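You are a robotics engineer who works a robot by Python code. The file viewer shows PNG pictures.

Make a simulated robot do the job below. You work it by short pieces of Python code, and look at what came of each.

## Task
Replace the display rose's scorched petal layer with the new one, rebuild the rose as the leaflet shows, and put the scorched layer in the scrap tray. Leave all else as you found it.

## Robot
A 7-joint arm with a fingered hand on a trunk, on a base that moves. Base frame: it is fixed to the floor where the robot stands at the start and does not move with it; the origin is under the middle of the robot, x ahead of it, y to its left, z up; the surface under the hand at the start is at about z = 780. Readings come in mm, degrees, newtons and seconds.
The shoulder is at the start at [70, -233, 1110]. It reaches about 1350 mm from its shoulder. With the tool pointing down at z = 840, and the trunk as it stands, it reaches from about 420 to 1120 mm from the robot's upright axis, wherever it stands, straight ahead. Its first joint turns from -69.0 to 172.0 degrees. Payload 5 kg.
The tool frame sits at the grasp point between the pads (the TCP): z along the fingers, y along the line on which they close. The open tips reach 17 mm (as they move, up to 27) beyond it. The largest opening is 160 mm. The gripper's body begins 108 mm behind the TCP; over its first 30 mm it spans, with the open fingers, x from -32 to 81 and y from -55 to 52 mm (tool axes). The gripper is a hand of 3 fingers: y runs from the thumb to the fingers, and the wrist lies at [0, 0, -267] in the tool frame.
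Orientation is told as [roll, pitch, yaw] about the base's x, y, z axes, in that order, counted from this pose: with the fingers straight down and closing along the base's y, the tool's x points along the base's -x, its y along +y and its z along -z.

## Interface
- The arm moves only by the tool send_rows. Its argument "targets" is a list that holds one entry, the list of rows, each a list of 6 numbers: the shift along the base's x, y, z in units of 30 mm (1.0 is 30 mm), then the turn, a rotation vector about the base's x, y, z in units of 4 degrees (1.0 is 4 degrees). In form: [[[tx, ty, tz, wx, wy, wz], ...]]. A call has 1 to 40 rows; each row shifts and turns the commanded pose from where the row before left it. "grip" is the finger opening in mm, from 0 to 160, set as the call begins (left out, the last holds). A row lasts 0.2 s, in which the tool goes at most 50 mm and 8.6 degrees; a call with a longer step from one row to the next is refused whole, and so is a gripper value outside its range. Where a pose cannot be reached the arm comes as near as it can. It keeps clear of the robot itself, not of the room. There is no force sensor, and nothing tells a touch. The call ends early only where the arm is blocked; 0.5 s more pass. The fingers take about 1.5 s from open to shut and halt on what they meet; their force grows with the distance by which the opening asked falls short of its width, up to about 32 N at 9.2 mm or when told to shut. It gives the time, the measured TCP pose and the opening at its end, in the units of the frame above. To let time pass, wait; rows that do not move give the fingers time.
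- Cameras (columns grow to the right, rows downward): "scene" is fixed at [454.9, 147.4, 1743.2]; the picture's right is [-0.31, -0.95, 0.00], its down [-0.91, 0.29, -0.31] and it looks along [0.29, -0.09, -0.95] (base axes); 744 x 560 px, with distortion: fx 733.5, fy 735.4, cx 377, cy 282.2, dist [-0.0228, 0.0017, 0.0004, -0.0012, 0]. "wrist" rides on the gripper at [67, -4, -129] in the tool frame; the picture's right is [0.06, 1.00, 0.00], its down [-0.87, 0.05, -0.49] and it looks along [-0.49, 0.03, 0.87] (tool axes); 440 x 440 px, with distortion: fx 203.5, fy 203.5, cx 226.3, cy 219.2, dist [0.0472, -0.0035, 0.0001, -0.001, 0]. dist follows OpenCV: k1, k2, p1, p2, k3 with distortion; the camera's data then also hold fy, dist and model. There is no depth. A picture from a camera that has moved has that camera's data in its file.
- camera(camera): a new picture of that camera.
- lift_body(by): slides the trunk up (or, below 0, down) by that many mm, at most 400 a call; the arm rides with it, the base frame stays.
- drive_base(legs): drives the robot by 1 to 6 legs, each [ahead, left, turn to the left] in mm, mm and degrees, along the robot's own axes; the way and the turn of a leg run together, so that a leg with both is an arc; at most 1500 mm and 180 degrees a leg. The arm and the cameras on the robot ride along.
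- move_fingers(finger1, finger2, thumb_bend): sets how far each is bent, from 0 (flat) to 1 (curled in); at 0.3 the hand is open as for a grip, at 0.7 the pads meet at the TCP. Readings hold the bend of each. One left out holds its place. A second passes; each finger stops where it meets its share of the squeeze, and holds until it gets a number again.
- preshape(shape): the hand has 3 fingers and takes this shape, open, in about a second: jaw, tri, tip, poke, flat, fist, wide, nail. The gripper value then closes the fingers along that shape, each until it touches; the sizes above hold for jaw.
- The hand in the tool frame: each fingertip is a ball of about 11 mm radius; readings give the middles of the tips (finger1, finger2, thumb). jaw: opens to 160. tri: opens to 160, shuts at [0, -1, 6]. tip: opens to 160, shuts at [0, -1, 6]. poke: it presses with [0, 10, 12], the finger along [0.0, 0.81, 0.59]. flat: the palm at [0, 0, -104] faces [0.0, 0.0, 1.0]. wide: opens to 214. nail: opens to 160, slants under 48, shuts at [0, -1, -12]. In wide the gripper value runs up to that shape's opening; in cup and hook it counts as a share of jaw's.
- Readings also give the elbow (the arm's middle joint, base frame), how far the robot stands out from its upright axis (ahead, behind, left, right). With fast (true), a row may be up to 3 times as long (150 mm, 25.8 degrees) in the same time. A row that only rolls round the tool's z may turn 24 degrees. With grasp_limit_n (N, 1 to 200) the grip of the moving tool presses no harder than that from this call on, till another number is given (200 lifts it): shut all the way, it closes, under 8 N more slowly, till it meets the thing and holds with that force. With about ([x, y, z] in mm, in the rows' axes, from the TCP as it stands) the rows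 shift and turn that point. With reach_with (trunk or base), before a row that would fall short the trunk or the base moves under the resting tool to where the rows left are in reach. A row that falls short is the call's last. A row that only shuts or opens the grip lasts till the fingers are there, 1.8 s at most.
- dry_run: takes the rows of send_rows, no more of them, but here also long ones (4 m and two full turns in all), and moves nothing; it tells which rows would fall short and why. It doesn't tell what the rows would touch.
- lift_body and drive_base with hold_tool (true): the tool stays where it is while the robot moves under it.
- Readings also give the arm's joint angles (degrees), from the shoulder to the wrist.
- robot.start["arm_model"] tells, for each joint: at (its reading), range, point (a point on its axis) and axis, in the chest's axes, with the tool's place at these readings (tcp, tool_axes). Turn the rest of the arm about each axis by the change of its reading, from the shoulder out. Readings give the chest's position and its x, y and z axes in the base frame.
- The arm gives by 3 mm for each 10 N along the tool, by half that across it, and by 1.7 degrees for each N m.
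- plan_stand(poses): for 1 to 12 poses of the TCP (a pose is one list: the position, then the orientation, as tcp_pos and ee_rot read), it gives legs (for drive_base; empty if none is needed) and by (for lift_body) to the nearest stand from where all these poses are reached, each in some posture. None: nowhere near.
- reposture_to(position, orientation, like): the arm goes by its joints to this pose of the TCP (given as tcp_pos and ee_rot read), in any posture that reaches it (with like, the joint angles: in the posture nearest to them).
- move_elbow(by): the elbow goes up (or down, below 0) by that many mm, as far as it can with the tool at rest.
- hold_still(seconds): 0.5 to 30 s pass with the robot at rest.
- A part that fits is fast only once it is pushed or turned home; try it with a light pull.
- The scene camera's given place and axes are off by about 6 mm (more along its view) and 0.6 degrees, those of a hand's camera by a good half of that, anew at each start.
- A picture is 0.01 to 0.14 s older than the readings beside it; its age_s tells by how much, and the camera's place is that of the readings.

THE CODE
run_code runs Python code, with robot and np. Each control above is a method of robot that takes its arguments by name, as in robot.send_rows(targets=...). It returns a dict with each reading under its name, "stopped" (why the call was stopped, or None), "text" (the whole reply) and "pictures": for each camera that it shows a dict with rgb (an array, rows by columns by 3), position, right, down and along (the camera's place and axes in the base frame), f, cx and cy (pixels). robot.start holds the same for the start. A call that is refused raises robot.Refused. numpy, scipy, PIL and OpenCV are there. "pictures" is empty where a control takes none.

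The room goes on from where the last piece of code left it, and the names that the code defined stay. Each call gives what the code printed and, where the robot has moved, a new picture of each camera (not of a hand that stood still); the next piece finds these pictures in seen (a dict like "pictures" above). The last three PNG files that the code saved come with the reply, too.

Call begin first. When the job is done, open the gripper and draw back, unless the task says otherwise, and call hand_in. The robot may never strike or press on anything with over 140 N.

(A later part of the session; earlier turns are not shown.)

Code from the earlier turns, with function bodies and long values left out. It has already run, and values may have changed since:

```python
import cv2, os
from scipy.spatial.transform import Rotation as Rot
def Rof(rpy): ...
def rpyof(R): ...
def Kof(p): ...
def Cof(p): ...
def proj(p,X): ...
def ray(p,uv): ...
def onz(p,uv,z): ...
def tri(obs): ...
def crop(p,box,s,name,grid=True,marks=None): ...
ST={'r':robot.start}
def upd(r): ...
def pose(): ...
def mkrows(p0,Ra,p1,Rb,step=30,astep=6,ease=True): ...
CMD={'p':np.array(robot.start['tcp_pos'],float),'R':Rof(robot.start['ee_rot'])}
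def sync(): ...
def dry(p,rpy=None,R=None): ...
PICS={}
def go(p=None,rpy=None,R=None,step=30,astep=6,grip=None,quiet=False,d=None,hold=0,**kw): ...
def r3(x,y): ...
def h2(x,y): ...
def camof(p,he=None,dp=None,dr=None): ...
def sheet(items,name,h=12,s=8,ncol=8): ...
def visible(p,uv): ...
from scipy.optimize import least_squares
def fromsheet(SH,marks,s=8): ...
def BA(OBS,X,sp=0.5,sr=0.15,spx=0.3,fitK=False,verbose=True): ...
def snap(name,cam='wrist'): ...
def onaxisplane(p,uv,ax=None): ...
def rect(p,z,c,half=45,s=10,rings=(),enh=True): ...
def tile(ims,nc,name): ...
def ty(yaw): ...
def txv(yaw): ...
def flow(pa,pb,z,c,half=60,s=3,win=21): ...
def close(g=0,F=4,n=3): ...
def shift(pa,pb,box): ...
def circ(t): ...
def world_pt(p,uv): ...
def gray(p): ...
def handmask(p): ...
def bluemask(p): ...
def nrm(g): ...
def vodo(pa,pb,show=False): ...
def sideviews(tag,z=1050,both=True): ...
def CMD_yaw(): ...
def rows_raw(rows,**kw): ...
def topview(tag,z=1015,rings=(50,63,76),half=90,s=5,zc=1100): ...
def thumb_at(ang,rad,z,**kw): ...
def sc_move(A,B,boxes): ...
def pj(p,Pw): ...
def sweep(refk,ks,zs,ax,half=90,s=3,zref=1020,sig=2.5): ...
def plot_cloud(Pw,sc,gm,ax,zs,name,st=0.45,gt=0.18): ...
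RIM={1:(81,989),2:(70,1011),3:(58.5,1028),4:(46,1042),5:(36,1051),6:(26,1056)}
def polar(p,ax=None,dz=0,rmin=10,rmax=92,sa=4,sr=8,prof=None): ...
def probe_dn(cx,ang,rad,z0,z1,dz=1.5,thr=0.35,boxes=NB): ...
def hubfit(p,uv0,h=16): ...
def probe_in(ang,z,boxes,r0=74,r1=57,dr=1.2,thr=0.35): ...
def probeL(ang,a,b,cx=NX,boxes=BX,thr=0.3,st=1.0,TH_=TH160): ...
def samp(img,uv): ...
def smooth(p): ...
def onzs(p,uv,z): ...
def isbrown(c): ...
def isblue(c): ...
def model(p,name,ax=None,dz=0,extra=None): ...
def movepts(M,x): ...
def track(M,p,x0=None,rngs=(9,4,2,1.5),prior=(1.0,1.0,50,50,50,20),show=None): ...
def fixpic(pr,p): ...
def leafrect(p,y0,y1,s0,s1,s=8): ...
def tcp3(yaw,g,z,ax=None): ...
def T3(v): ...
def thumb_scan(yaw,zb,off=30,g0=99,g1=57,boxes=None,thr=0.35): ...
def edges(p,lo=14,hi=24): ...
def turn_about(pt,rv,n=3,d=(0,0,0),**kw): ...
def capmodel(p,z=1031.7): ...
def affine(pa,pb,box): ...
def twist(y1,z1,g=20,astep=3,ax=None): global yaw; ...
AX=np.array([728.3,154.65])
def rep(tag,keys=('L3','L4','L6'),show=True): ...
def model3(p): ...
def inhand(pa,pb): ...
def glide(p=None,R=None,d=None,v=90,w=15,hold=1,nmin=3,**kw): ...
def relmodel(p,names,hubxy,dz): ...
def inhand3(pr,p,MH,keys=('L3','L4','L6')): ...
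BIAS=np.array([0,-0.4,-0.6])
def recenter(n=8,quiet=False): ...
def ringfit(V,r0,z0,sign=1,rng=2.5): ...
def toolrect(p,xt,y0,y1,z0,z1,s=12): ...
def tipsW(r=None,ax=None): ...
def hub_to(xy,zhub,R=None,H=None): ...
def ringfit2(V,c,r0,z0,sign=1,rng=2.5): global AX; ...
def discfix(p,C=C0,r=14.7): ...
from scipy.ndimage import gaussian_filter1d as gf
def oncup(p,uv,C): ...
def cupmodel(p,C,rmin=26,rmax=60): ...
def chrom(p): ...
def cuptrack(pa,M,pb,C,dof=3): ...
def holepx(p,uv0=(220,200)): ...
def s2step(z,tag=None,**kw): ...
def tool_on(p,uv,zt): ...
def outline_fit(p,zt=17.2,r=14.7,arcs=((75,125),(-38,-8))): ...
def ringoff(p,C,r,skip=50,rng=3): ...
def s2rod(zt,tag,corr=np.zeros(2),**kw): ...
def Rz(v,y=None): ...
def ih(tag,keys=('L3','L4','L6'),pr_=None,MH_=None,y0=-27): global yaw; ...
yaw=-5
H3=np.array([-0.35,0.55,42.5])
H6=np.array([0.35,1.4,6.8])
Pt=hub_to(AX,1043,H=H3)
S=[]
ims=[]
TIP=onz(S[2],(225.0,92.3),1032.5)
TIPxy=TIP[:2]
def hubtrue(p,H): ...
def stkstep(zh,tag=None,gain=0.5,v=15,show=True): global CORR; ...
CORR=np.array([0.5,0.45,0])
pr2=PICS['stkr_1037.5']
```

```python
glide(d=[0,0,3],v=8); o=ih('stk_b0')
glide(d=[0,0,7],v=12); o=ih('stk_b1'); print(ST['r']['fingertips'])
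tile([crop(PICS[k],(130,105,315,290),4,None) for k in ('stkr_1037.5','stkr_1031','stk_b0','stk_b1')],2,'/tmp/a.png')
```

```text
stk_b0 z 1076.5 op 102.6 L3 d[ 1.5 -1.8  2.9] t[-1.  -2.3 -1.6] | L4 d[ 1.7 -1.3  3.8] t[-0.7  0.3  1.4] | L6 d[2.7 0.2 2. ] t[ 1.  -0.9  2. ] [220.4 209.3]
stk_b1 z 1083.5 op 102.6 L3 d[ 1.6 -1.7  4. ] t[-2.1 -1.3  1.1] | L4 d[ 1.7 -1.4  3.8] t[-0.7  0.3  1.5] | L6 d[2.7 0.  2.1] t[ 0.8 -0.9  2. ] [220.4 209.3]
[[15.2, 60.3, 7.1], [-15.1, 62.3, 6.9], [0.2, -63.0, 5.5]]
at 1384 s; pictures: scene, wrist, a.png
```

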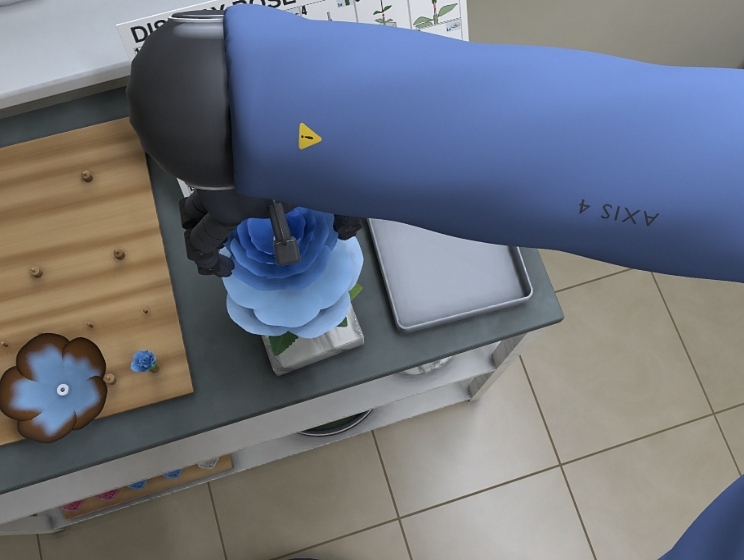

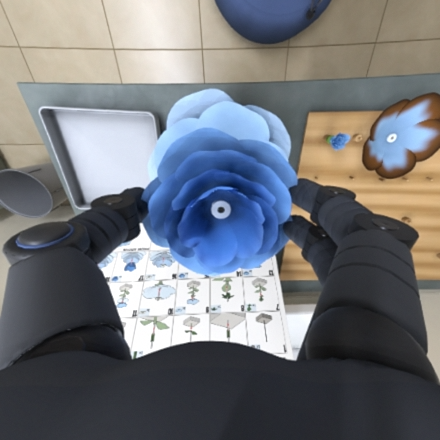

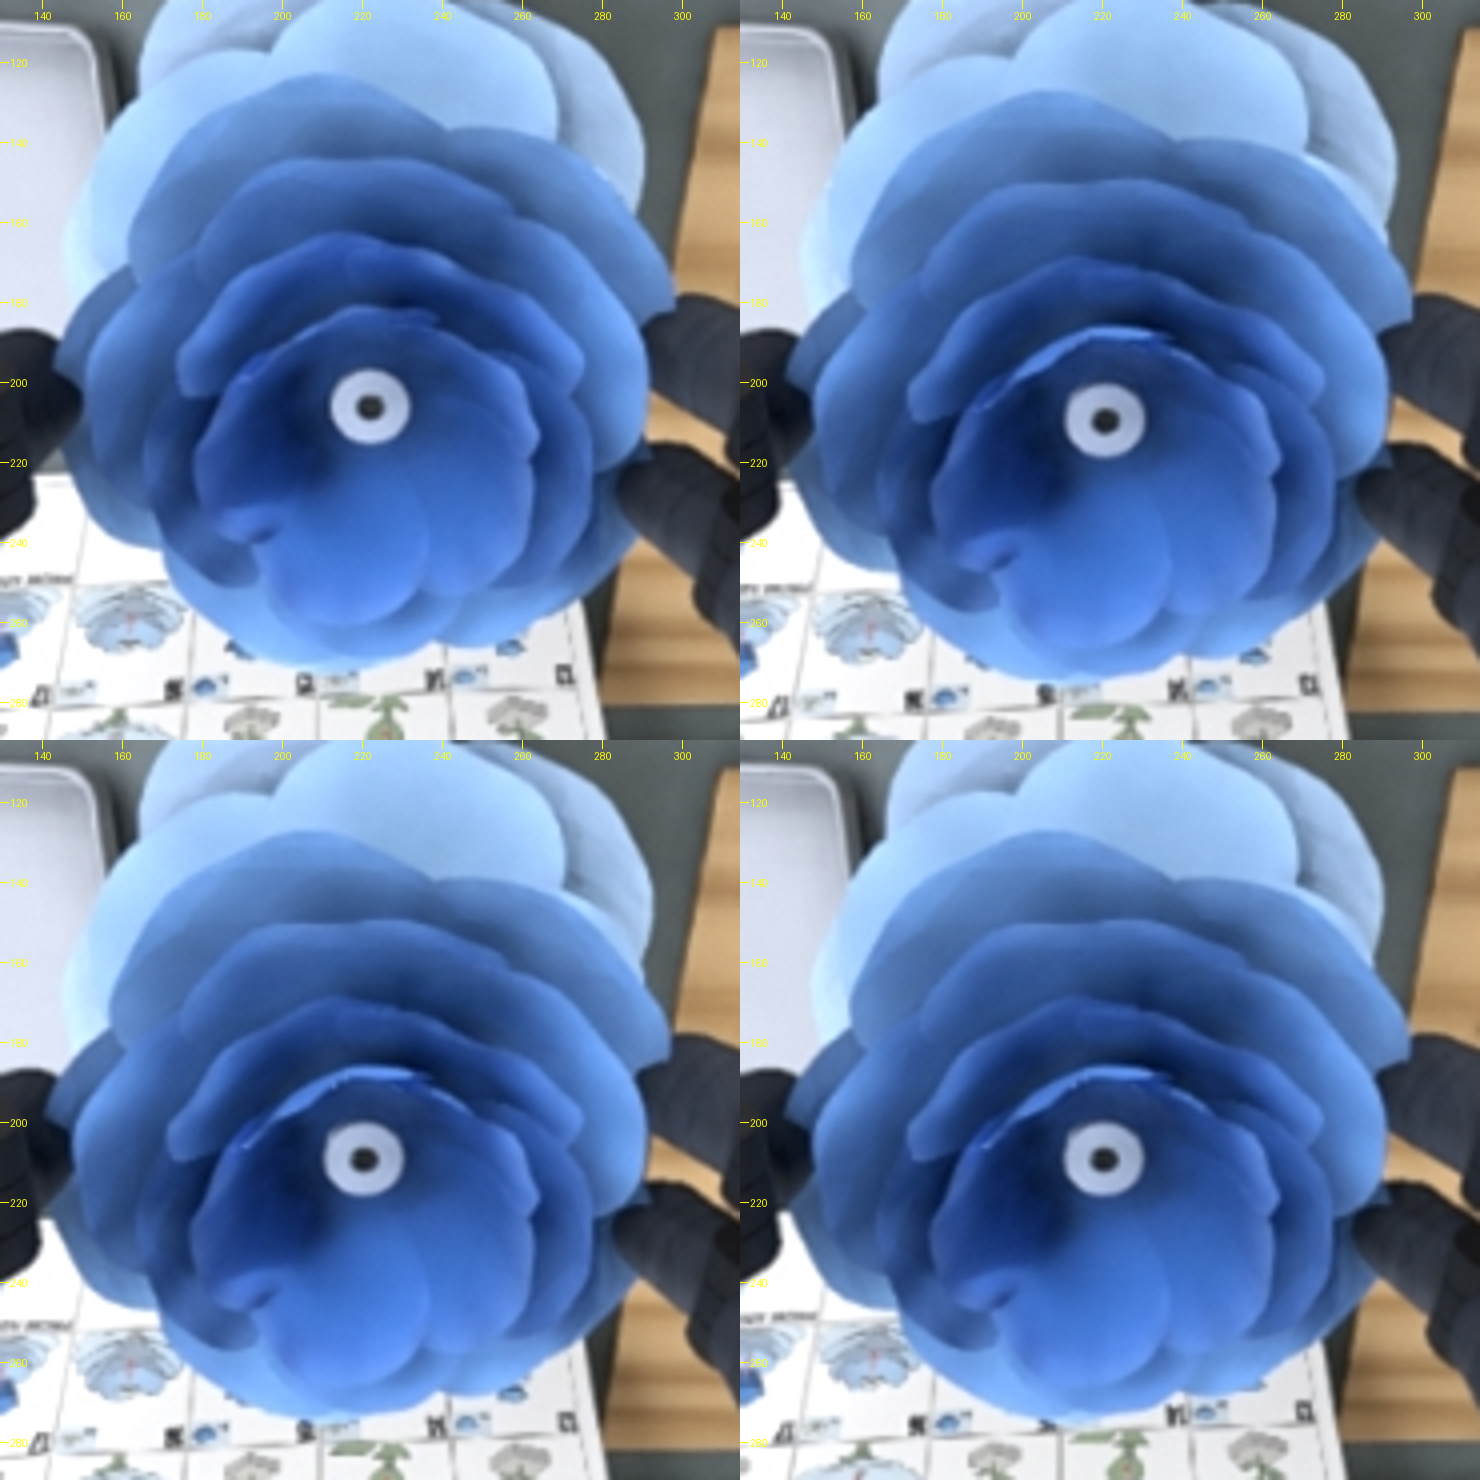

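```python
glide(d=[0,0,42],v=60)
Rb=Rot.from_euler('z',-22,degrees=True).as_matrix()@CMD['R']
glide([880,560,1125],R=Rb,v=100); yaw=-27
glide([913.5,588,875],v=100,hold=3)
B=[]
for k in range(3):
    o=ih('stk_m%d'%k); B.append(PICS['stk_m%d'%k]); glide(d=[0,0,-3],v=20,hold=2)
# fresh models from the picture on the peg
pc=PICS['stk_g108']; hc=hubfit(pc,(222,206))[0]; X6c=onz(pc,hc,835.4); print(X6c,pc['cp'])
dzs=835.4-1021.5
MP={k:model(pc,k,ax=X6c[:2],dz=dzs) for k in ('L3','L4','L5','L6')}
for k in MP: print(k,len(MP[k]['X']),MP[k]['c'])
crop(pc,(130,105,315,290),5,'/tmp/a.png',marks=np.vstack([MP[k]['uv'][::2] for k in MP]))
crop(B[0],(130,105,315,290),5,'/tmp/b.png')
```

```text
stk_m0 z 875.0 op 102.6 L3 d[ 2.5 -2.4  3.7] t[-2.2  0.2  2.4] | L4 d[ 1.6 -2.1  4. ] t[-1.9  0.3  2. ] | L6 d[ 2.3 -0.9  3.2] t[-0.8 -1.   2.4] [220.9 209.5]
stk_m1 z 872.0 op 102.6 L3 d[ 2.5 -2.4  3.7] t[-2.1  0.3  2.5] | L4 d[ 1.6 -2.1  3.9] t[-1.8  0.3  2. ] | L6 d[ 2.3 -0.9  3.2] t[-0.8 -1.   2.4] [220.9 209.5]
stk_m2 z 869.0 op 102.6 L3 d[ 2.4 -2.3  3.8] t[-2.   0.3  2.4] | L4 d[ 1.6 -2.1  3.9] t[-1.7  0.2  2. ] | L6 d[ 2.2 -0.9  3.2] t[-0.8 -0.9  2.4] [220.9 209.5]
[913.6 589.2 835.4] [913.  587.3 842.3]
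L3 1194 [913.6 589.2 802.9]
L4 1140 [913.6 589.2 813.4]
L5 721 [913.6 589.2 823.9]
L6 366 [913.6 589.2 834.4]
at 1401 s; pictures: scene, wrist, a.png, b.png
```

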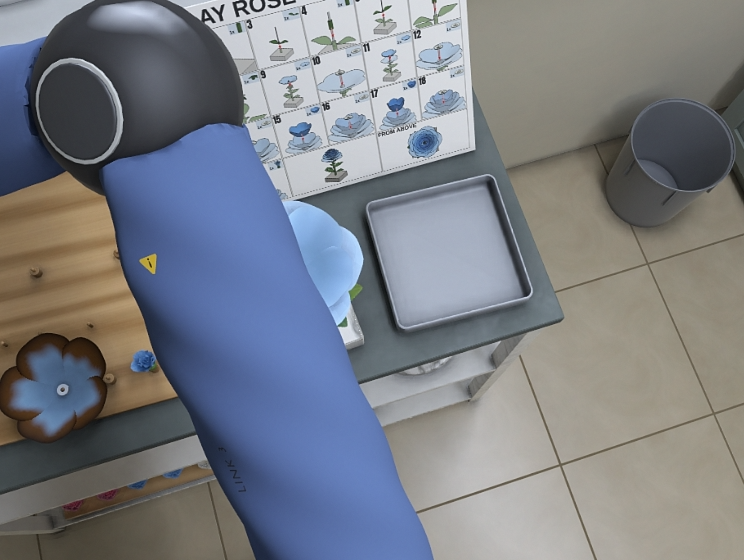

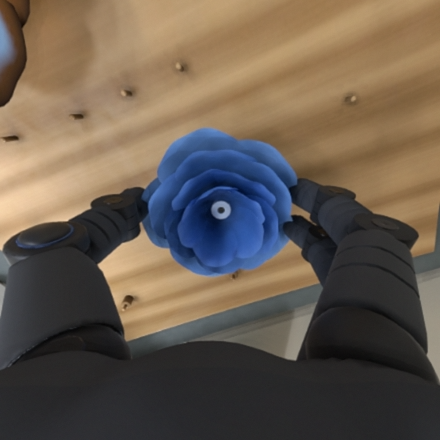

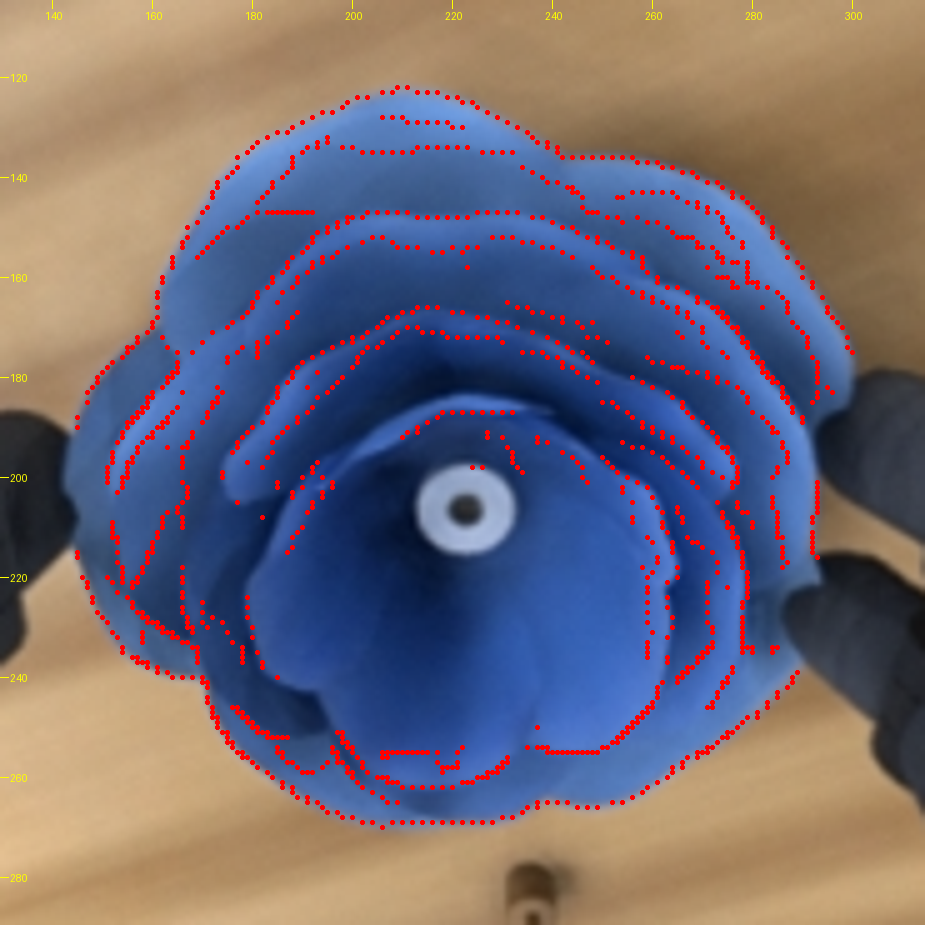

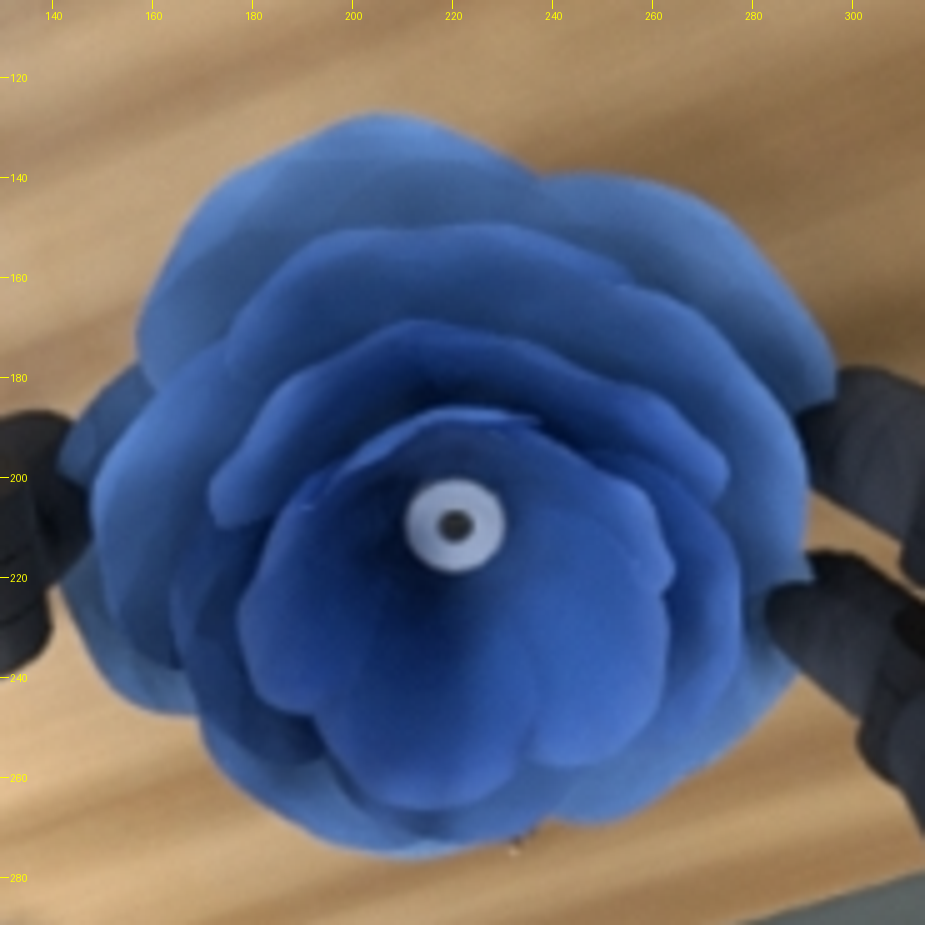

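```python
from scipy.ndimage import map_coordinates as mc
def dens(pl,st=1.5):
    pl=np.array(pl,float); s=np.r_[0,np.cumsum(np.linalg.norm(np.diff(pl,axis=0),axis=1))]; t=np.arange(0,s[-1],st); P=np.c_[np.interp(t,s,pl[:,0]),np.interp(t,s,pl[:,1])]
    tg=gf(np.gradient(P,axis=0),2,axis=0); n=np.c_[tg[:,1],-tg[:,0]]; return P,n/np.linalg.norm(n,axis=1)[:,None]
PL={'L3':[[(144,192),(150,179),(160,171)],[(161,166),(166,153),(176,137),(190,129),(202,123),(211,122),(222,126),(239,134)],[(245,135),(258,136),(272,141),(284,153),(294,166),(299,177)],[(145,217),(149,226),(155,235),(166,240)]],
 'L4':[[(152,200),(156,190),(165,180),(177,171)],[(181,167),(190,155),(199,149),(215,147),(232,147),(246,152),(256,158)],[(263,162),(274,167),(285,181),(291,193)],[(293,203),(292,213)],[(171,244),(175,252),(186,261),(198,267),(210,269),(224,269),(234,267)],[(240,265),(250,265),(262,260),(274,252)]],
 'L5':[[(175,198),(182,187),(192,177),(205,171),(215,166),(230,169),(245,175),(258,181),(268,187),(276,198)],[(278,220),(278,230),(274,242)]],
 'L6':[[(199,196),(208,188),(218,184),(228,184)],[(180,218),(179,226),(183,236),(191,242)],[(199,251),(205,259),(214,262),(224,261),(232,256)],[(239,254),(248,255),(257,250),(262,240),(263,228)],[(254,199),(261,206),(264,215)]]}
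ZH={'L3':992,'L4':1002,'L5':1011.5,'L6':1021.5}
def sm(p): return cv2.GaussianBlur(p['rgb'].astype(np.float32),(0,0),0.6)
def prof_(a,uv): return np.stack([mc(a[...,c],[uv[...,1],uv[...,0]],order=1) for c in range(3)],-1)
def mkedges(p,PL,axy,dz):
    a=sm(p); out={}
    for k,pls in PL.items():
        R_,zr=RIM[int(k[1])]; U=[];N=[]
        for pl in pls:
            P,n=dens(pl); ss=np.arange(-2.5,2.51,0.25); S_=prof_(a,P[:,None]+ss[None,:,None]*n[:,None]); g=np.linalg.norm(S_[:,4:]-S_[:,:-4],axis=-1); j=g.argmax(1); s_=gf((ss[j]+ss[j+4])/2,1.5)
            U.append(P+s_[:,None]*n); N.append(n)
        U=np.vstack(U);N=np.vstack(N); z=np.full(len(U),zr+dz)
        for it in range(12):
            X=np.array([onz(p,u,zz) for u,zz in zip(U,z)]); r=np.hypot(*(X[:,:2]-axy).T); z=0.6*z+0.4*(dz+ZH[k]+(zr-ZH[k])*np.clip((r-7)/(R_-7),0.6,1)**1.2)
        t=np.arange(-2.5,2.6,0.5); out[k]=dict(X=X,n=N,uv=U,t=t,T=prof_(a,U[:,None]+t[None,:,None]*N[:,None]))
    c,ab=hubfit(p,pj(p,np.r_[axy,1021.5+dz])); th=np.radians(np.arange(0,360,8)); X=np.c_[axy[0]+7.3*np.cos(th),axy[1]+7.3*np.sin(th),1021.5+dz+0*th]; U=pj(p,X); N=U-U.mean(0); N/=np.linalg.norm(N,axis=1)[:,None]
    out['hub']=dict(X=X,n=N,uv=U,t=t,T=prof_(a,U[:,None]+t[None,:,None]*N[:,None]))
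    return out
ME=mkedges(pc,PL,X6c[:2],dzs); CB=np.r_[X6c[:2],800.]
def rigid(p,keys,x0=None,ME=ME,pc=pc,CB=CB,rngs=(7,3,1.5,1.2),res=False):
    a=sm(p); x=np.zeros(6) if x0 is None else np.array(x0,float)
    X=np.vstack([ME[k]['X'] for k in keys]); n=np.vstack([ME[k]['n'] for k in keys]); T=np.vstack([ME[k]['T'] for k in keys]); t=ME[keys[0]]['t']
    T=T-T.mean(1,keepdims=True); T/=np.sqrt((T**2).sum((1,2)))[:,None,None]+1e-6
    mv=lambda y: pj(pc,(X-CB)@Rot.from_rotvec(y[3:],degrees=True).as_matrix().T+CB+y[:3])
    for rg in rngs:
        uv=mv(x); ss=np.arange(-rg,rg+.01,0.1); S_=prof_(a,uv[:,None,None]+(ss[None,:,None,None]+t[None,None,:,None])*n[:,None,None]); S_=S_-S_.mean(2,keepdims=True); nn=np.sqrt((S_**2).sum((2,3)))
        cc=(S_*T[:,None]).sum((2,3))/(nn+3); j=(cc*np.minimum(nn,60)**.1).argmax(1); ok=(cc[np.arange(len(j)),j]>0.75)&(j>0)&(j<len(ss)-1); tgt=uv+ss[j][:,None]*n
        s=least_squares(lambda y:((mv(y)-tgt)*n).sum(1)[ok],x,loss='cauchy',f_scale=max(0.2,rg/6)); x=s.x
    return x,ok.mean(),np.median(np.abs(s.fun))
def f6(x): return 'd%s t%s'%(Rz(x[:3],27).round(2).tolist(),Rz(x[3:],27).round(2).tolist())
ALL=('L3','L4','L5','L6','hub')
for k in ('stk_g99','stk_up','stk_t1','stkr_1037.5','stk_b1','stk_m0','stk_m2'):
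    x,a_,b_=rigid(PICS[k],ALL); print(k,'all',f6(x),round(a_,2),round(b_,2))
    for ks in (('L3',),('L3','L4'),('L4',),('L6','hub')):
        y,a_,b_=rigid(PICS[k],ks,x,rngs=(2,1.2)); print('      ',ks,f6(y),round(a_,2),round(b_,2))
```

```text
stk_g99 all d[0.23, -0.07, -0.14] t[0.38, -0.36, -0.01] 1.0 0.1
       ('L3',) d[0.25, -0.03, -0.12] t[0.44, -0.37, 0.02] 0.99 0.01
       ('L3', 'L4') d[0.26, -0.04, -0.13] t[0.41, -0.38, 0.02] 1.0 0.02
       ('L4',) d[0.26, -0.01, -0.13] t[0.44, -0.38, -0.01] 1.0 0.08
       ('L6', 'hub') d[0.18, -0.2, -0.23] t[0.24, -0.22, -0.24] 1.0 0.08
stk_up all d[1.54, -0.0, -0.3] t[0.41, -2.21, 0.1] 0.94 0.11
       ('L3',) d[2.11, 0.84, 0.42] t[1.9, -3.1, 0.27] 1.0 0.12
       ('L3', 'L4') d[1.5, 0.06, -0.22] t[0.49, -2.14, 0.17] 0.93 0.15
       ('L4',) d[1.91, 0.16, -0.38] t[0.6, -2.53, 0.05] 0.9 0.13
       ('L6', 'hub') d[1.03, -0.09, -0.71] t[0.26, -1.18, -0.3] 1.0 0.11
stk_t1 all d[3.02, -0.02, -0.41] t[0.46, -3.96, 0.25] 0.74 0.2
       ('L3',) d[1.1, -1.22, -1.04] t[-1.84, -0.91, 0.55] 0.52 0.1
       ('L3', 'L4') d[3.29, 0.33, -0.18] t[0.88, -4.23, 0.58] 0.7 0.19
       ('L4',) d[3.01, 0.09, -0.26] t[0.63, -3.95, 0.41] 0.84 0.19
       ('L6', 'hub') d[2.1, -0.44, -0.47] t[0.02, -2.92, -0.62] 0.79 0.1
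stkr_1037.5 all d[2.98, -0.34, -0.63] t[0.19, -4.2, 0.49] 0.68 0.18
       ('L3',) d[2.18, -1.37, -1.68] t[-1.57, -3.0, 1.09] 0.25 0.09
       ('L3', 'L4') d[3.11, -0.11, -0.47] t[0.48, -4.31, 0.58] 0.57 0.16
       ('L4',) d[2.85, 0.01, -0.33] t[0.61, -4.07, 0.55] 0.84 0.14
       ('L6', 'hub') d[2.54, -0.35, -0.46] t[0.17, -3.85, -0.13] 0.75 0.08
stk_b1 all d[2.5, -2.92, 2.37] t[-2.01, -1.44, 1.85] 0.7 0.11
       ('L3',) d[-0.42, -8.08, -1.65] t[-9.24, 0.32, 6.32] 0.26 0.13
       ('L3', 'L4') d[2.79, -2.75, 2.39] t[-1.78, -1.69, 2.01] 0.57 0.14
       ('L4',) d[2.28, -2.82, 2.66] t[-1.83, -1.25, 1.79] 0.86 0.1
       ('L6', 'hub') d[2.09, -2.81, 2.59] t[-1.91, -1.22, 1.16] 0.85 0.09
stk_m0 all d[3.81, -2.76, 2.33] t[-1.99, -2.67, 2.09] 0.97 0.21
       ('L3',) d[4.12, -2.02, 3.25] t[-0.97, -2.87, 1.94] 0.95 0.12
       ('L3', 'L4') d[4.28, -2.4, 2.53] t[-1.55, -3.2, 2.21] 0.94 0.18
       ('L4',) d[2.71, -2.94, 2.85] t[-2.03, -1.76, 1.75] 0.96 0.11
       ('L6', 'hub') d[2.51, -2.78, 2.61] t[-1.99, -1.59, 1.33] 1.0 0.08
stk_m2 all d[3.98, -2.65, 2.38] t[-1.89, -2.82, 2.2] 0.95 0.2
       ('L3',) d[4.13, -1.79, 3.55] t[-0.58, -2.88, 1.95] 0.95 0.1
       ('L3', 'L4') d[4.4, -2.24, 2.82] t[-1.34, -3.36, 2.15] 0.89 0.15
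       ('L4',) d[2.68, -2.67, 2.91] t[-1.76, -1.74, 1.71] 0.89 0.1
       ('L6', 'hub') d[2.5, -2.81, 2.63] t[-2.02, -1.59, 1.36] 1.0 0.08
at 1401 s; pictures: none, as the robot has not moved
```

```python
def rigid2(p,keys,x0,free,**kw):
    a=sm(p); x=np.array(x0,float); free=list(free)
    X=np.vstack([ME[k]['X'] for k in keys]); n=np.vstack([ME[k]['n'] for k in keys]); T=np.vstack([ME[k]['T'] for k in keys]); t=ME[keys[0]]['t']
    T=T-T.mean(1,keepdims=True); T/=np.sqrt((T**2).sum((1,2)))[:,None,None]+1e-6
    mv=lambda y: pj(pc,(X-CB)@Rot.from_rotvec(y[3:],degrees=True).as_matrix().T+CB+y[:3])
    def put(z): y=x.copy(); y[free]=z; return y
    for rg in (2.5,1.5):
        uv=mv(x); ss=np.arange(-rg,rg+.01,0.1); S_=prof_(a,uv[:,None,None]+(ss[None,:,None,None]+t[None,None,:,None])*n[:,None,None]); S_=S_-S_.mean(2,keepdims=True); nn=np.sqrt((S_**2).sum((2,3)))
        cc=(S_*T[:,None]).sum((2,3))/(nn+3); j=(cc*np.minimum(nn,60)**.1).argmax(1); ok=(cc[np.arange(len(j)),j]>0.75)&(j>0)&(j<len(ss)-1); tgt=uv+ss[j][:,None]*n
        s=least_squares(lambda z:((mv(put(z))-tgt)*n).sum(1)[ok],x[free],loss='cauchy',f_scale=0.25); x=put(s.x)
    return x,ok.mean(),np.median(np.abs(s.fun))
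for k in ('stk_up','stk_m0','stk_m1','stk_m2'):
    x,a_,b_=rigid(PICS[k],('L4','L5','L6','hub')); print(k,'upper',f6(x),round(a_,2),round(b_,2))
    for ks in (('L3',),('L4',),('L5',),('L6','hub')):
        y,a_,b_=rigid2(PICS[k],ks,x,(0,1,5)); print('      ',ks,f6(y),round(a_,2),round(b_,2))
    y,a_,b_=rigid2(PICS[k],('L3',),x,(0,1,2,5)); print('      L3 xyz',f6(y),round(a_,2),round(b_,2))
x,_,_=rigid(PICS['stk_m2'],('L4','L5','L6','hub'))
Xall=np.vstack([ME[k]['X'] for k in ALL]); crop(PICS['stk_m2'],(130,105,315,290),6,'/tmp/a.png',marks=pj(pc,(Xall-CB)@Rot.from_rotvec(x[3:],degrees=True).as_matrix().T+CB+x[:3])[::2])
```

```text
stk_up upper d[1.66, 0.06, -0.35] t[0.47, -2.3, -0.05] 0.92 0.1
       ('L3',) d[1.58, 0.02, -0.35] t[0.47, -2.3, 0.25] 0.99 0.11
       ('L4',) d[1.69, 0.05, -0.35] t[0.47, -2.3, 0.01] 0.92 0.19
       ('L5',) d[1.67, 0.1, -0.35] t[0.47, -2.3, 0.38] 1.0 0.12
       ('L6', 'hub') d[1.65, 0.06, -0.35] t[0.47, -2.3, -0.4] 0.94 0.09
      L3 xyz d[1.58, 0.02, -0.31] t[0.47, -2.3, 0.23] 0.99 0.11
stk_m0 upper d[2.72, -2.93, 2.66] t[-2.1, -1.8, 1.57] 0.98 0.1
       ('L3',) d[3.39, -2.74, 2.66] t[-2.1, -1.8, 1.94] 0.95 0.12
       ('L4',) d[2.78, -3.01, 2.66] t[-2.1, -1.8, 1.7] 0.99 0.11
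       ('L5',) d[2.7, -2.91, 2.66] t[-2.1, -1.8, 1.81] 1.0 0.09
       ('L6', 'hub') d[2.7, -2.89, 2.66] t[-2.1, -1.8, 1.22] 1.0 0.1
      L3 xyz d[3.39, -2.72, 2.83] t[-2.1, -1.8, 1.87] 0.95 0.12
stk_m1 upper d[2.72, -2.92, 2.67] t[-2.09, -1.81, 1.6] 0.97 0.11
       ('L3',) d[3.41, -2.72, 2.67] t[-2.09, -1.81, 1.97] 0.95 0.12
       ('L4',) d[2.79, -2.99, 2.67] t[-2.09, -1.81, 1.71] 0.98 0.11
       ('L5',) d[2.7, -2.9, 2.67] t[-2.09, -1.81, 1.88] 1.0 0.1
       ('L6', 'hub') d[2.69, -2.87, 2.67] t[-2.09, -1.81, 1.21] 1.0 0.09
      L3 xyz d[3.41, -2.72, 2.82] t[-2.09, -1.81, 1.9] 0.95 0.11
stk_m2 upper d[2.65, -2.93, 2.67] t[-2.09, -1.75, 1.58] 0.96 0.11
       ('L3',) d[3.38, -2.73, 2.67] t[-2.09, -1.75, 1.96] 0.95 0.13
       ('L4',) d[2.71, -3.01, 2.67] t[-2.09, -1.75, 1.7] 0.96 0.12
       ('L5',) d[2.62, -2.9, 2.67] t[-2.09, -1.75, 1.89] 1.0 0.09
       ('L6', 'hub') d[2.64, -2.88, 2.67] t[-2.09, -1.75, 1.26] 1.0 0.09
      L3 xyz d[3.37, -2.71, 2.89] t[-2.09, -1.75, 1.89] 0.95 0.12
at 1401 s; pictures: a.png
```

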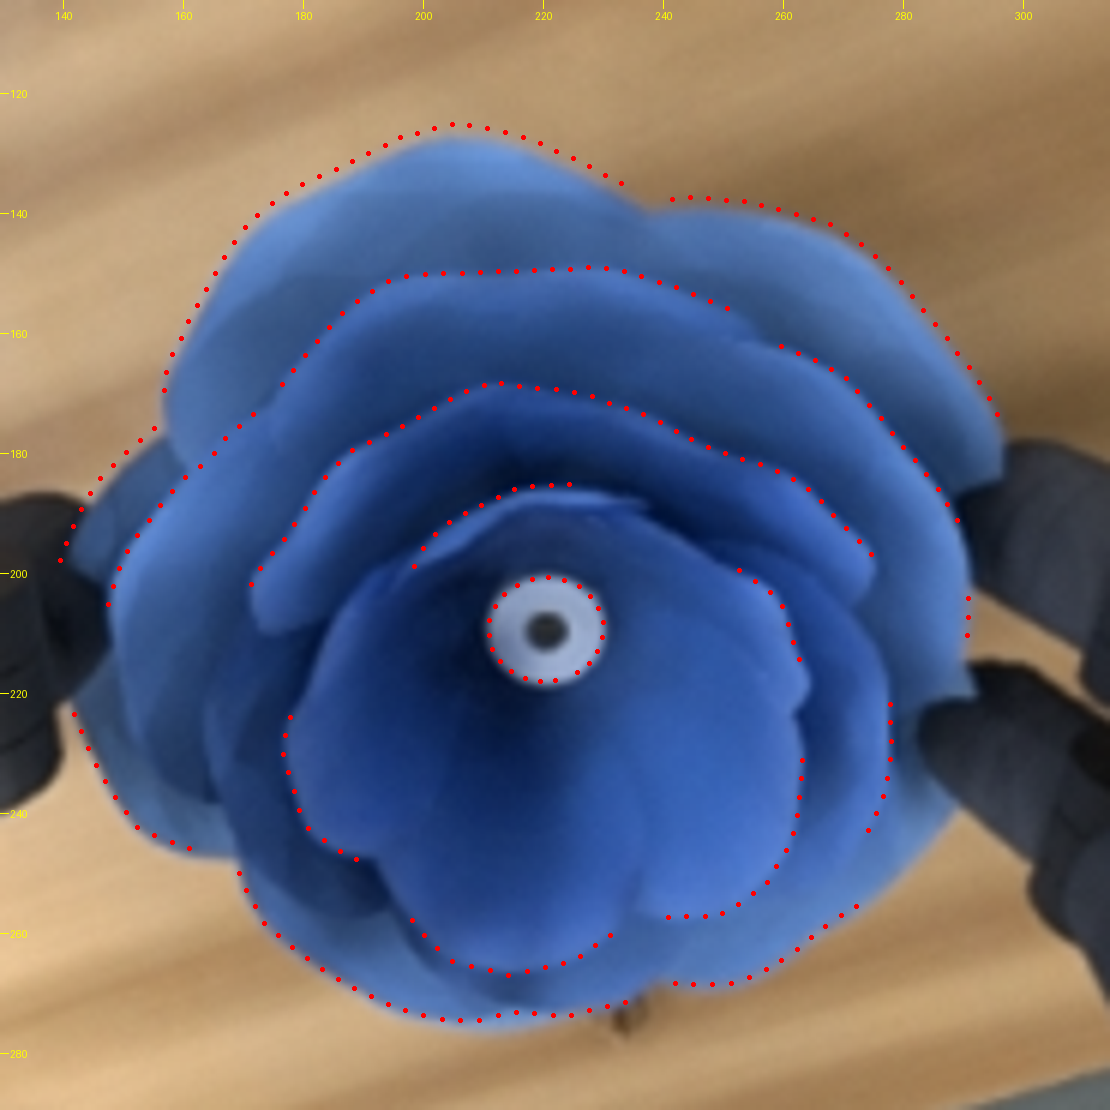

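```python
XS=x.copy()
def stkpose(tag):
    global XS
    p=snap(tag); x,a_,b_=rigid(p,('L4','L5','L6','hub'),XS,rngs=(5,2.5,1.5,1.2)); XS=x
    y,a3,b3=rigid2(p,('L3',),x+np.r_[Rz([0.6,0.2,0],-27),0,0,0],(0,1,5))
    bot=CB+x[:3]+Rz([0.5,0.15,0],-27); Hb=(bot-pc['cp'])@pc['cR']
    up=pc['cR'].T@Rot.from_rotvec(x[3:],degrees=True).apply([0,0,1.]); upw=p['cR']@up
    lev=np.degrees(np.cross(upw,[0,0,1.]))
    print(tag,'op',ST['r']['opening'],f6(x),'%.2f'%a_,'L3-upper',Rz((y-x)[:3],27)[:2].round(1),'%.2f'%a3,'Hb',Hb.round(2),'lev',lev[:2].round(1)); return p,Hb,lev
p,Hb,lev=stkpose('stk_m3')
glide(R=Rot.from_rotvec(lev,degrees=True).as_matrix()@CMD['R'],d=[0,0,30],v=40); p,Hb,lev=stkpose('stk_m4')
glide([880,560,1125],v=90); p,Hb,lev=stkpose('stk_m5')
glide([740,165,1125],R=Rot.from_euler('z',48,degrees=True).as_matrix()@CMD['R'],v=90); yaw=21; p,Hb,lev=stkpose('stk_m6')
REF=PICS['s2rod_0']; RODxy=AX+[0.1,-0.1]
glide(hub_to(RODxy,1046,H=Hb),v=40,hold=2); p,Hb,lev=stkpose('stk_m7')
def hubtrue(p,H):
    e=vodo(REF,p)[0]; return p['cp']+e[:3]+Rot.from_rotvec(e[3:],degrees=True).apply(p['cR']@H),e
h,e=hubtrue(p,Hb); print('hub',h-np.r_[RODxy,0],e, np.array(ST['r']['tcp_pos'])-CMD['p']-BIAS)
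```

```text
stk_m3 op 102.6 d[2.68, -2.91, 2.68] t[-2.08, -1.78, 1.61] 0.95 L3-upper [0.7 0.2] 0.96 Hb [-3.2 -1.7 39.5] lev [2.1 0.2]
stk_m4 op 102.6 d[2.71, -3.01, 2.68] t[-2.17, -1.82, 1.62] 0.99 L3-upper [0.7 0.3] 0.95 Hb [-3.3 -1.8 39.5] lev [ 0.1 -0. ]
stk_m5 op 102.6 d[2.9, -2.73, 2.69] t[-1.92, -2.0, 1.62] 0.87 L3-upper [0.8 0.2] 0.44 Hb [-3.5 -1.5 39.5] lev [-0.   0.3]
stk_m6 op 102.6 d[3.42, -3.04, 2.65] t[-2.16, -2.54, 1.76] 0.83 L3-upper [1.1 0.5] 0.19 Hb [-4.  -1.8 39.5] lev [-0.2  0.7]
stk_m7 op 102.6 d[3.43, -3.0, 2.68] t[-2.12, -2.56, 1.71] 0.82 L3-upper [0.9 0.3] 0.19 Hb [-4.  -1.8 39.5] lev [-0.3  0.7]
hub [   0.1    1.5 1047.5] [ 0.2  1.5  1.5 -0.1  0.1 -0.4] [-0.   1.4  2.1]
at 1417 s; pictures: scene, wrist
```

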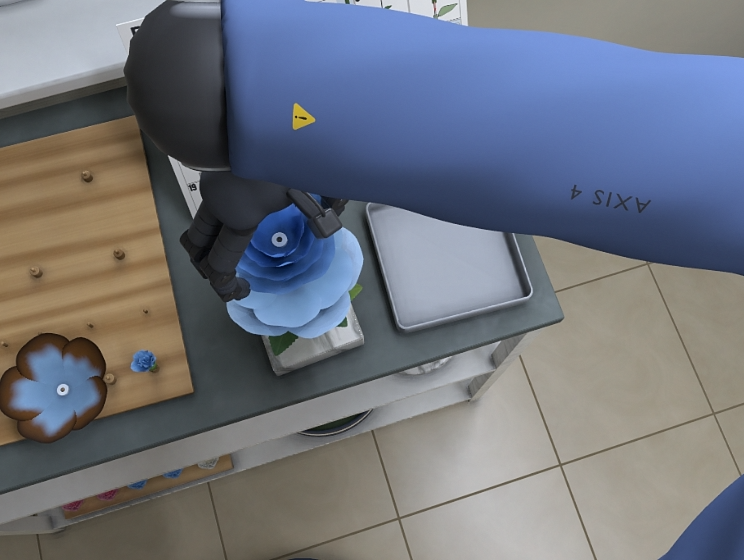

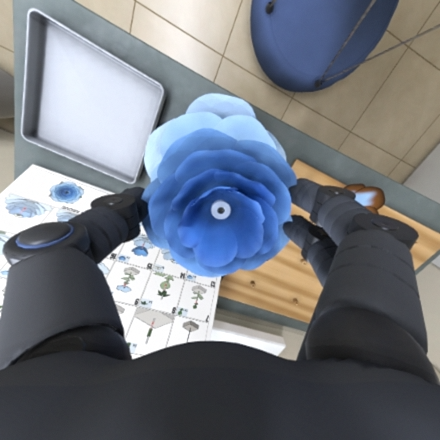

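```python
CORR=np.array([-0.1,-1.4,-1.3]); RS=Rot.from_rotvec(lev,degrees=True).as_matrix()@CMD['R']
def stkstep(zh,gain=0.5,v=10,upd_H=True,off=(0,0),tag=None):
    global CORR,Hb,lev
    glide(hub_to(RODxy+off,zh,R=RS,H=Hb)+CORR,R=RS,v=v,nmin=2,hold=2); p,Hn,lev=stkpose(tag or 'stkq_%g'%zh); h,e=hubtrue(p,Hn)
    err=h-np.r_[RODxy+off,zh]; print('     z',zh,'hub err',err.round(2),'rot',e[3:].round(2)); CORR[:2]-=gain*err[:2]
    if upd_H: Hb=Hn
    return Hn,err
for z in (1041,1038,1036.3): stkstep(z)
z0=Hb[2]
for z in (1035,1034,1033.2,1032.4,1031.5):
    Hn,err=stkstep(z,gain=0.25,upd_H=False)
    if z0-Hn[2]>0.4: print('RISE'); break
```

```text
stkq_1041 op 102.6 d[3.37, -3.02, 2.63] t[-2.14, -2.49, 1.84] 0.85 L3-upper [0.6 0.2] 0.18 Hb [-3.9 -1.8 39.6] lev [ 0.  -0.1]
     z 1041 hub err [-0.2 -0.1 -0.7] rot [-0.1 -0.1  0.1]
stkq_1038 op 102.6 d[3.33, -3.04, 2.6] t[-2.17, -2.45, 1.84] 0.84 L3-upper [1.4 0.3] 0.15 Hb [-3.9 -1.8 39.6] lev [ 0.1 -0.1]
     z 1038 hub err [-0.  -0.1 -0.2] rot [-0.1  0.1  0.1]
stkq_1036.3 op 102.6 d[3.32, -3.02, 2.63] t[-2.15, -2.45, 1.8] 0.85 L3-upper [-0.4 -0.1] 0.16 Hb [-3.9 -1.8 39.6] lev [ 0.1 -0.1]
     z 1036.3 hub err [-0.8  0.  -0.3] rot [-0.1 -0.1  0.1]
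stkq_1035 op 102.6 d[3.37, -3.03, 2.62] t[-2.15, -2.49, 1.79] 0.84 L3-upper [1.4 0.3] 0.15 Hb [-3.9 -1.8 39.6] lev [ 0.1 -0. ]
     z 1035 hub err [ 0.2  0.3 -0.5] rot [-0.1  0.   0.1]
stkq_1034 op 102.6 d[3.19, -3.0, 2.66] t[-2.11, -2.21, 1.83] 0.85 L3-upper [0.6 0.2] 0.15 Hb [-3.8 -1.8 39.5] lev [ 0.1 -0.3]
     z 1034 hub err [ 0.2  0.4 -0.8] rot [-0.1 -0.   0.1]
stkq_1033.2 op 102.6 d[3.41, -3.02, 2.63] t[-2.15, -2.53, 1.82] 0.84 L3-upper [-0.9 -0.3] 0.18 Hb [-4.  -1.8 39.6] lev [ 0. -0.]
     z 1033.2 hub err [-0.2 -0.2 -0.8] rot [-0.1 -0.1  0.1]
stkq_1032.4 op 102.6 d[2.82, -2.91, 2.65] t[-1.97, -1.61, 1.92] 0.85 L3-upper [-1.3 -0.5] 0.16 Hb [-3.4 -1.7 39.5] lev [ 0.2 -0.9]
     z 1032.4 hub err [ 1.   1.1 -0.1] rot [-0.2  0.3  0. ]
stkq_1031.5 op 102.6 d[2.91, -2.98, 2.63] t[-2.05, -1.89, 1.81] 0.85 L3-upper [0.2 0.1] 0.15 Hb [-3.5 -1.7 39.6] lev [ 0.2 -0.6]
     z 1031.5 hub err [-1.  -0.4 -0.9] rot [-0.1 -0.   0.1]
at 1426 s; pictures: scene, wrist
```

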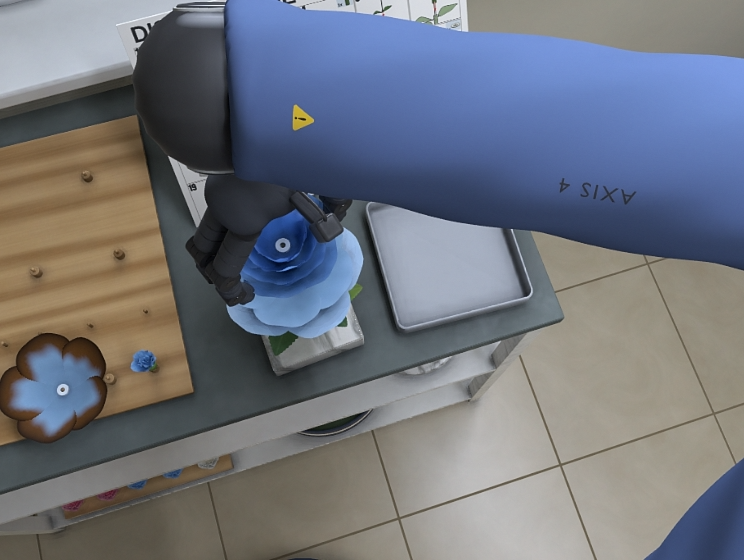

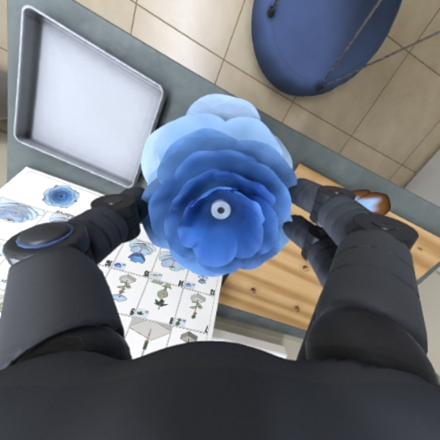

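```python
Hb=np.array([-3.6,-1.75,39.6])
for z in np.arange(1030,1010,-1.5):
    Hn,err=stkstep(float(z),gain=0.15,upd_H=False)
    if 39.6-Hn[2]>0.6: print('RISE'); break
```

```text
stkq_1030 op 102.8 d[2.24, -2.71, 2.48] t[-1.76, -0.81, 1.9] 0.85 L3-upper [-1.1 -0.5] 0.15 Hb [-2.8 -1.5 39.7] lev [ 0.3 -1.8]
     z 1030.0 hub err [ 0.6  0.7 -0.1] rot [-0.2  0.3  0.1]
stkq_1028.5 op 102.8 d[2.36, -2.71, 2.6] t[-1.77, -0.97, 1.9] 0.84 L3-upper [0.6 0. ] 0.15 Hb [-2.9 -1.5 39.6] lev [ 0.3 -1.6]
     z 1028.5 hub err [-0.9 -0.3 -0.5] rot [-0.1  0.   0.2]
stkq_1027 op 102.8 d[1.77, -2.47, 2.61] t[-1.59, -0.13, 1.82] 0.84 L3-upper [1.2 0.1] 0.13 Hb [-2.3 -1.2 39.6] lev [ 0.4 -2.4]
     z 1027.0 hub err [-0.2 -0.2 -1.2] rot [-0.1  0.1  0.1]
stkq_1025.5 op 102.9 d[1.98, -2.07, 2.63] t[-1.43, -0.42, 1.86] 0.85 L3-upper [2.6 0.4] 0.12 Hb [-2.5 -0.8 39.6] lev [ 0.2 -2.2]
     z 1025.5 hub err [-0.9 -0.4 -0.2] rot [-0.  -0.1  0.2]
stkq_1024 op 102.9 d[2.21, -2.21, 2.64] t[-1.62, -0.28, 1.69] 0.85 L3-upper [1.3 0. ] 0.12 Hb [-2.8 -1.  39.6] lev [ 0.4 -2.3]
     z 1024.0 hub err [-0.6 -0.  -0.4] rot [-0.  -0.   0.1]
stkq_1022.5 op 102.9 d[1.54, -2.21, 2.64] t[-1.64, 0.63, 1.55] 0.83 L3-upper [ 0.8 -0.1] 0.11 Hb [-2.1 -1.  39.6] lev [ 0.7 -3.1]
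     z 1022.5 hub err [-1.  -0.7 -1.1] rot [ 0.  -0.1  0.2]
stkq_1021 op 102.9 d[1.09, -2.24, 2.75] t[-1.65, 1.26, 1.57] 0.81 L3-upper [1.1 0. ] 0.13 Hb [-1.6 -1.  39.5] lev [ 1.  -3.7]
     z 1021.0 hub err [-0.7 -0.5 -0.6] rot [-0.   0.   0.2]
stkq_1019.5 op 102.9 d[1.57, -2.19, 2.97] t[-1.59, 0.9, 1.5] 0.84 L3-upper [0.5 0.1] 0.11 Hb [-2.1 -0.9 39.3] lev [ 0.8 -3.4]
     z 1019.5 hub err [-0.2 -0.7 -1. ] rot [0.  0.  0.2]
stkq_1018 op 102.9 d[1.6, -2.45, 3.02] t[-1.67, 0.86, 1.55] 0.85 L3-upper [0.8 0.2] 0.11 Hb [-2.1 -1.2 39.2] lev [ 0.9 -3.3]
     z 1018.0 hub err [ 0.2  0.  -0. ] rot [-0.1  0.1  0.1]
stkq_1016.5 op 102.9 d[1.83, -2.41, 2.99] t[-1.65, 0.57, 1.63] 0.86 L3-upper [-0.   0.1] 0.21 Hb [-2.4 -1.2 39.2] lev [ 0.7 -3.1]
     z 1016.5 hub err [-0.6 -0.9 -0.1] rot [-0.  -0.   0.3]
stkq_1015 op 102.9 d[1.44, -2.37, 3.01] t[-1.65, 1.08, 1.58] 0.84 L3-upper [-1.5 -0.6] 0.13 Hb [-2.  -1.1 39.2] lev [ 0.9 -3.5]
     z 1015.0 hub err [-0.6  0.5  0.6] rot [-0.1  0.   0.1]
stkq_1013.5 op 102.9 d[1.17, -2.34, 2.74] t[-1.64, 1.47, 1.54] 0.82 L3-upper [ 0.2 -0.2] 0.10 Hb [-1.7 -1.1 39.5] lev [ 1.  -3.9]
     z 1013.5 hub err [-0.3  0.3  0.5] rot [-0.1  0.1  0.1]
stkq_1012 op 102.9 d[1.99, -2.31, 2.61] t[-1.62, 0.45, 1.62] 0.84 L3-upper [-1.3 -0.8] 0.12 Hb [-2.5 -1.1 39.6] lev [ 0.7 -3. ]
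     z 1012.0 hub err [-0.7 -0.2 -0.3] rot [-0.  -0.   0.2]
stkq_1010.5 op 102.9 d[1.82, -2.13, 2.34] t[-1.65, 0.8, 1.65] 0.82 L3-upper [ 0.5 -0.4] 0.18 Hb [-2.4 -0.9 39.9] lev [ 0.8 -3.3]
     z 1010.5 hub err [-0.1  0.2 -0.9] rot [-0.1  0.   0.2]
at 1439 s; pictures: scene, wrist
```

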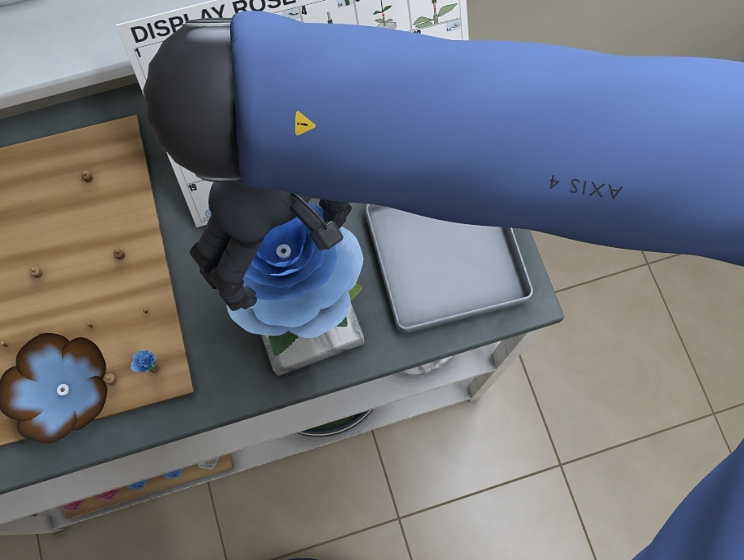

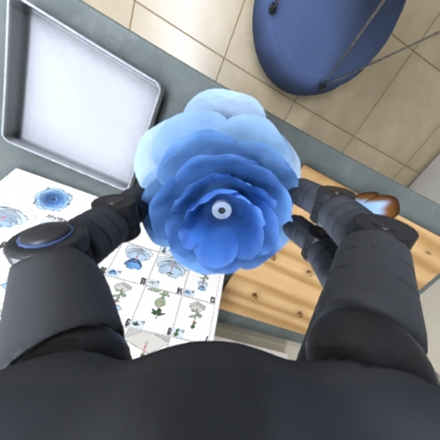

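```python
def stkstep2(zh,gain=0.35):
    global CORR
    Hn,err=stkstep(float(zh),gain=0,upd_H=False)
    CORR[:2]+=gain*35*np.radians([lev[1],-lev[0]]); return Hn
CORR[:2]+=[-1.0,-0.3]
for z in np.arange(1009.5,995,-1.5):
    Hn=stkstep2(z)
    if 39.6-Hn[2]>0.8: print('RISE'); break
print(CORR)
crop(PICS['stkq_%g'%z],(130,105,315,290),5,'/tmp/a.png')
```

```text
stkq_1009.5 op 102.9 d[3.26, -2.14, 2.14] t[-1.7, -0.85, 1.95] 0.85 L3-upper [ 0.2 -0.5] 0.20 Hb [-3.8 -0.9 40.1] lev [ 0.2 -1.7]
     z 1009.5 hub err [-0.3  0.3 -0.1] rot [-0.  -0.1  0.2]
stkq_1008 op 102.9 d[3.4, -2.14, 2.18] t[-1.6, -0.87, 1.97] 0.87 L3-upper [-0.1 -0.4] 0.28 Hb [-4.  -0.9 40. ] lev [ 0.1 -1.8]
     z 1008.0 hub err [-0.2  0.6 -0.4] rot [-0.  -0.   0.2]
stkq_1006.5 op 102.9 d[4.14, -2.03, 2.16] t[-1.58, -1.12, 1.95] 0.88 L3-upper [-0.6 -0.6] 0.42 Hb [-4.7 -0.8 40. ] lev [ 0.  -1.5]
     z 1006.5 hub err [ 0.1  0.7 -0.1] rot [-0.  -0.   0.2]
stkq_1005 op 102.9 d[4.59, -2.23, 2.24] t[-1.63, -1.45, 1.94] 0.89 L3-upper [-0.8 -0.4] 0.53 Hb [-5.2 -1.  40. ] lev [-0.  -1.2]
     z 1005.0 hub err [ 1.2  1.6 -0.3] rot [-0.1  0.1  0.1]
stkq_1003.5 op 102.9 d[4.64, -2.19, 2.35] t[-1.57, -1.87, 2.04] 0.89 L3-upper [-0.5 -0.2] 0.54 Hb [-5.2 -0.9 39.8] lev [-0.3 -0.8]
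     z 1003.5 hub err [ 0.3  0.7 -0.7] rot [-0.1 -0.   0.2]
stkq_1002 op 102.8 d[4.4, -2.4, 2.62] t[-1.64, -1.81, 1.9] 0.89 L3-upper [-0.3 -0.2] 0.61 Hb [-5.  -1.2 39.6] lev [-0.2 -0.9]
     z 1002.0 hub err [-0.1  1.1 -0. ] rot [-0.1  0.   0.1]
stkq_1000.5 op 102.8 d[4.61, -2.48, 2.32] t[-1.7, -1.64, 1.87] 0.90 L3-upper [-0.6 -0.1] 0.61 Hb [-5.2 -1.2 39.9] lev [-0.1 -1. ]
     z 1000.5 hub err [-0.1  0.8 -0. ] rot [-0.  -0.1  0.2]
stkq_999 op 102.8 d[4.59, -2.72, 2.71] t[-1.86, -1.93, 1.85] 0.89 L3-upper [-0.3 -0.1] 0.70 Hb [-5.1 -1.5 39.5] lev [-0.  -0.7]
     z 999.0 hub err [-0.1  0.9 -0.4] rot [-0.1  0.   0.1]
stkq_997.5 op 102.8 d[5.02, -2.81, 2.79] t[-1.97, -2.4, 1.85] 0.89 L3-upper [-0.4 -0.1] 0.69 Hb [-5.6 -1.6 39.4] lev [-0.1 -0.2]
     z 997.5 hub err [ 0.7  1.1 -0.1] rot [-0.2  0.1  0.1]
stkq_996 op 102.8 d[4.63, -2.69, 2.89] t[-1.96, -1.89, 1.83] 0.90 L3-upper [-0.4 -0.1] 0.65 Hb [-5.2 -1.4 39.3] lev [ 0.1 -0.7]
     z 996.0 hub err [-0.2 -0.3 -0. ] rot [-0.1 -0.   0.3]
[-2.  -1.6 -1.3]
at 1448 s; pictures: scene, wrist, a.png
```

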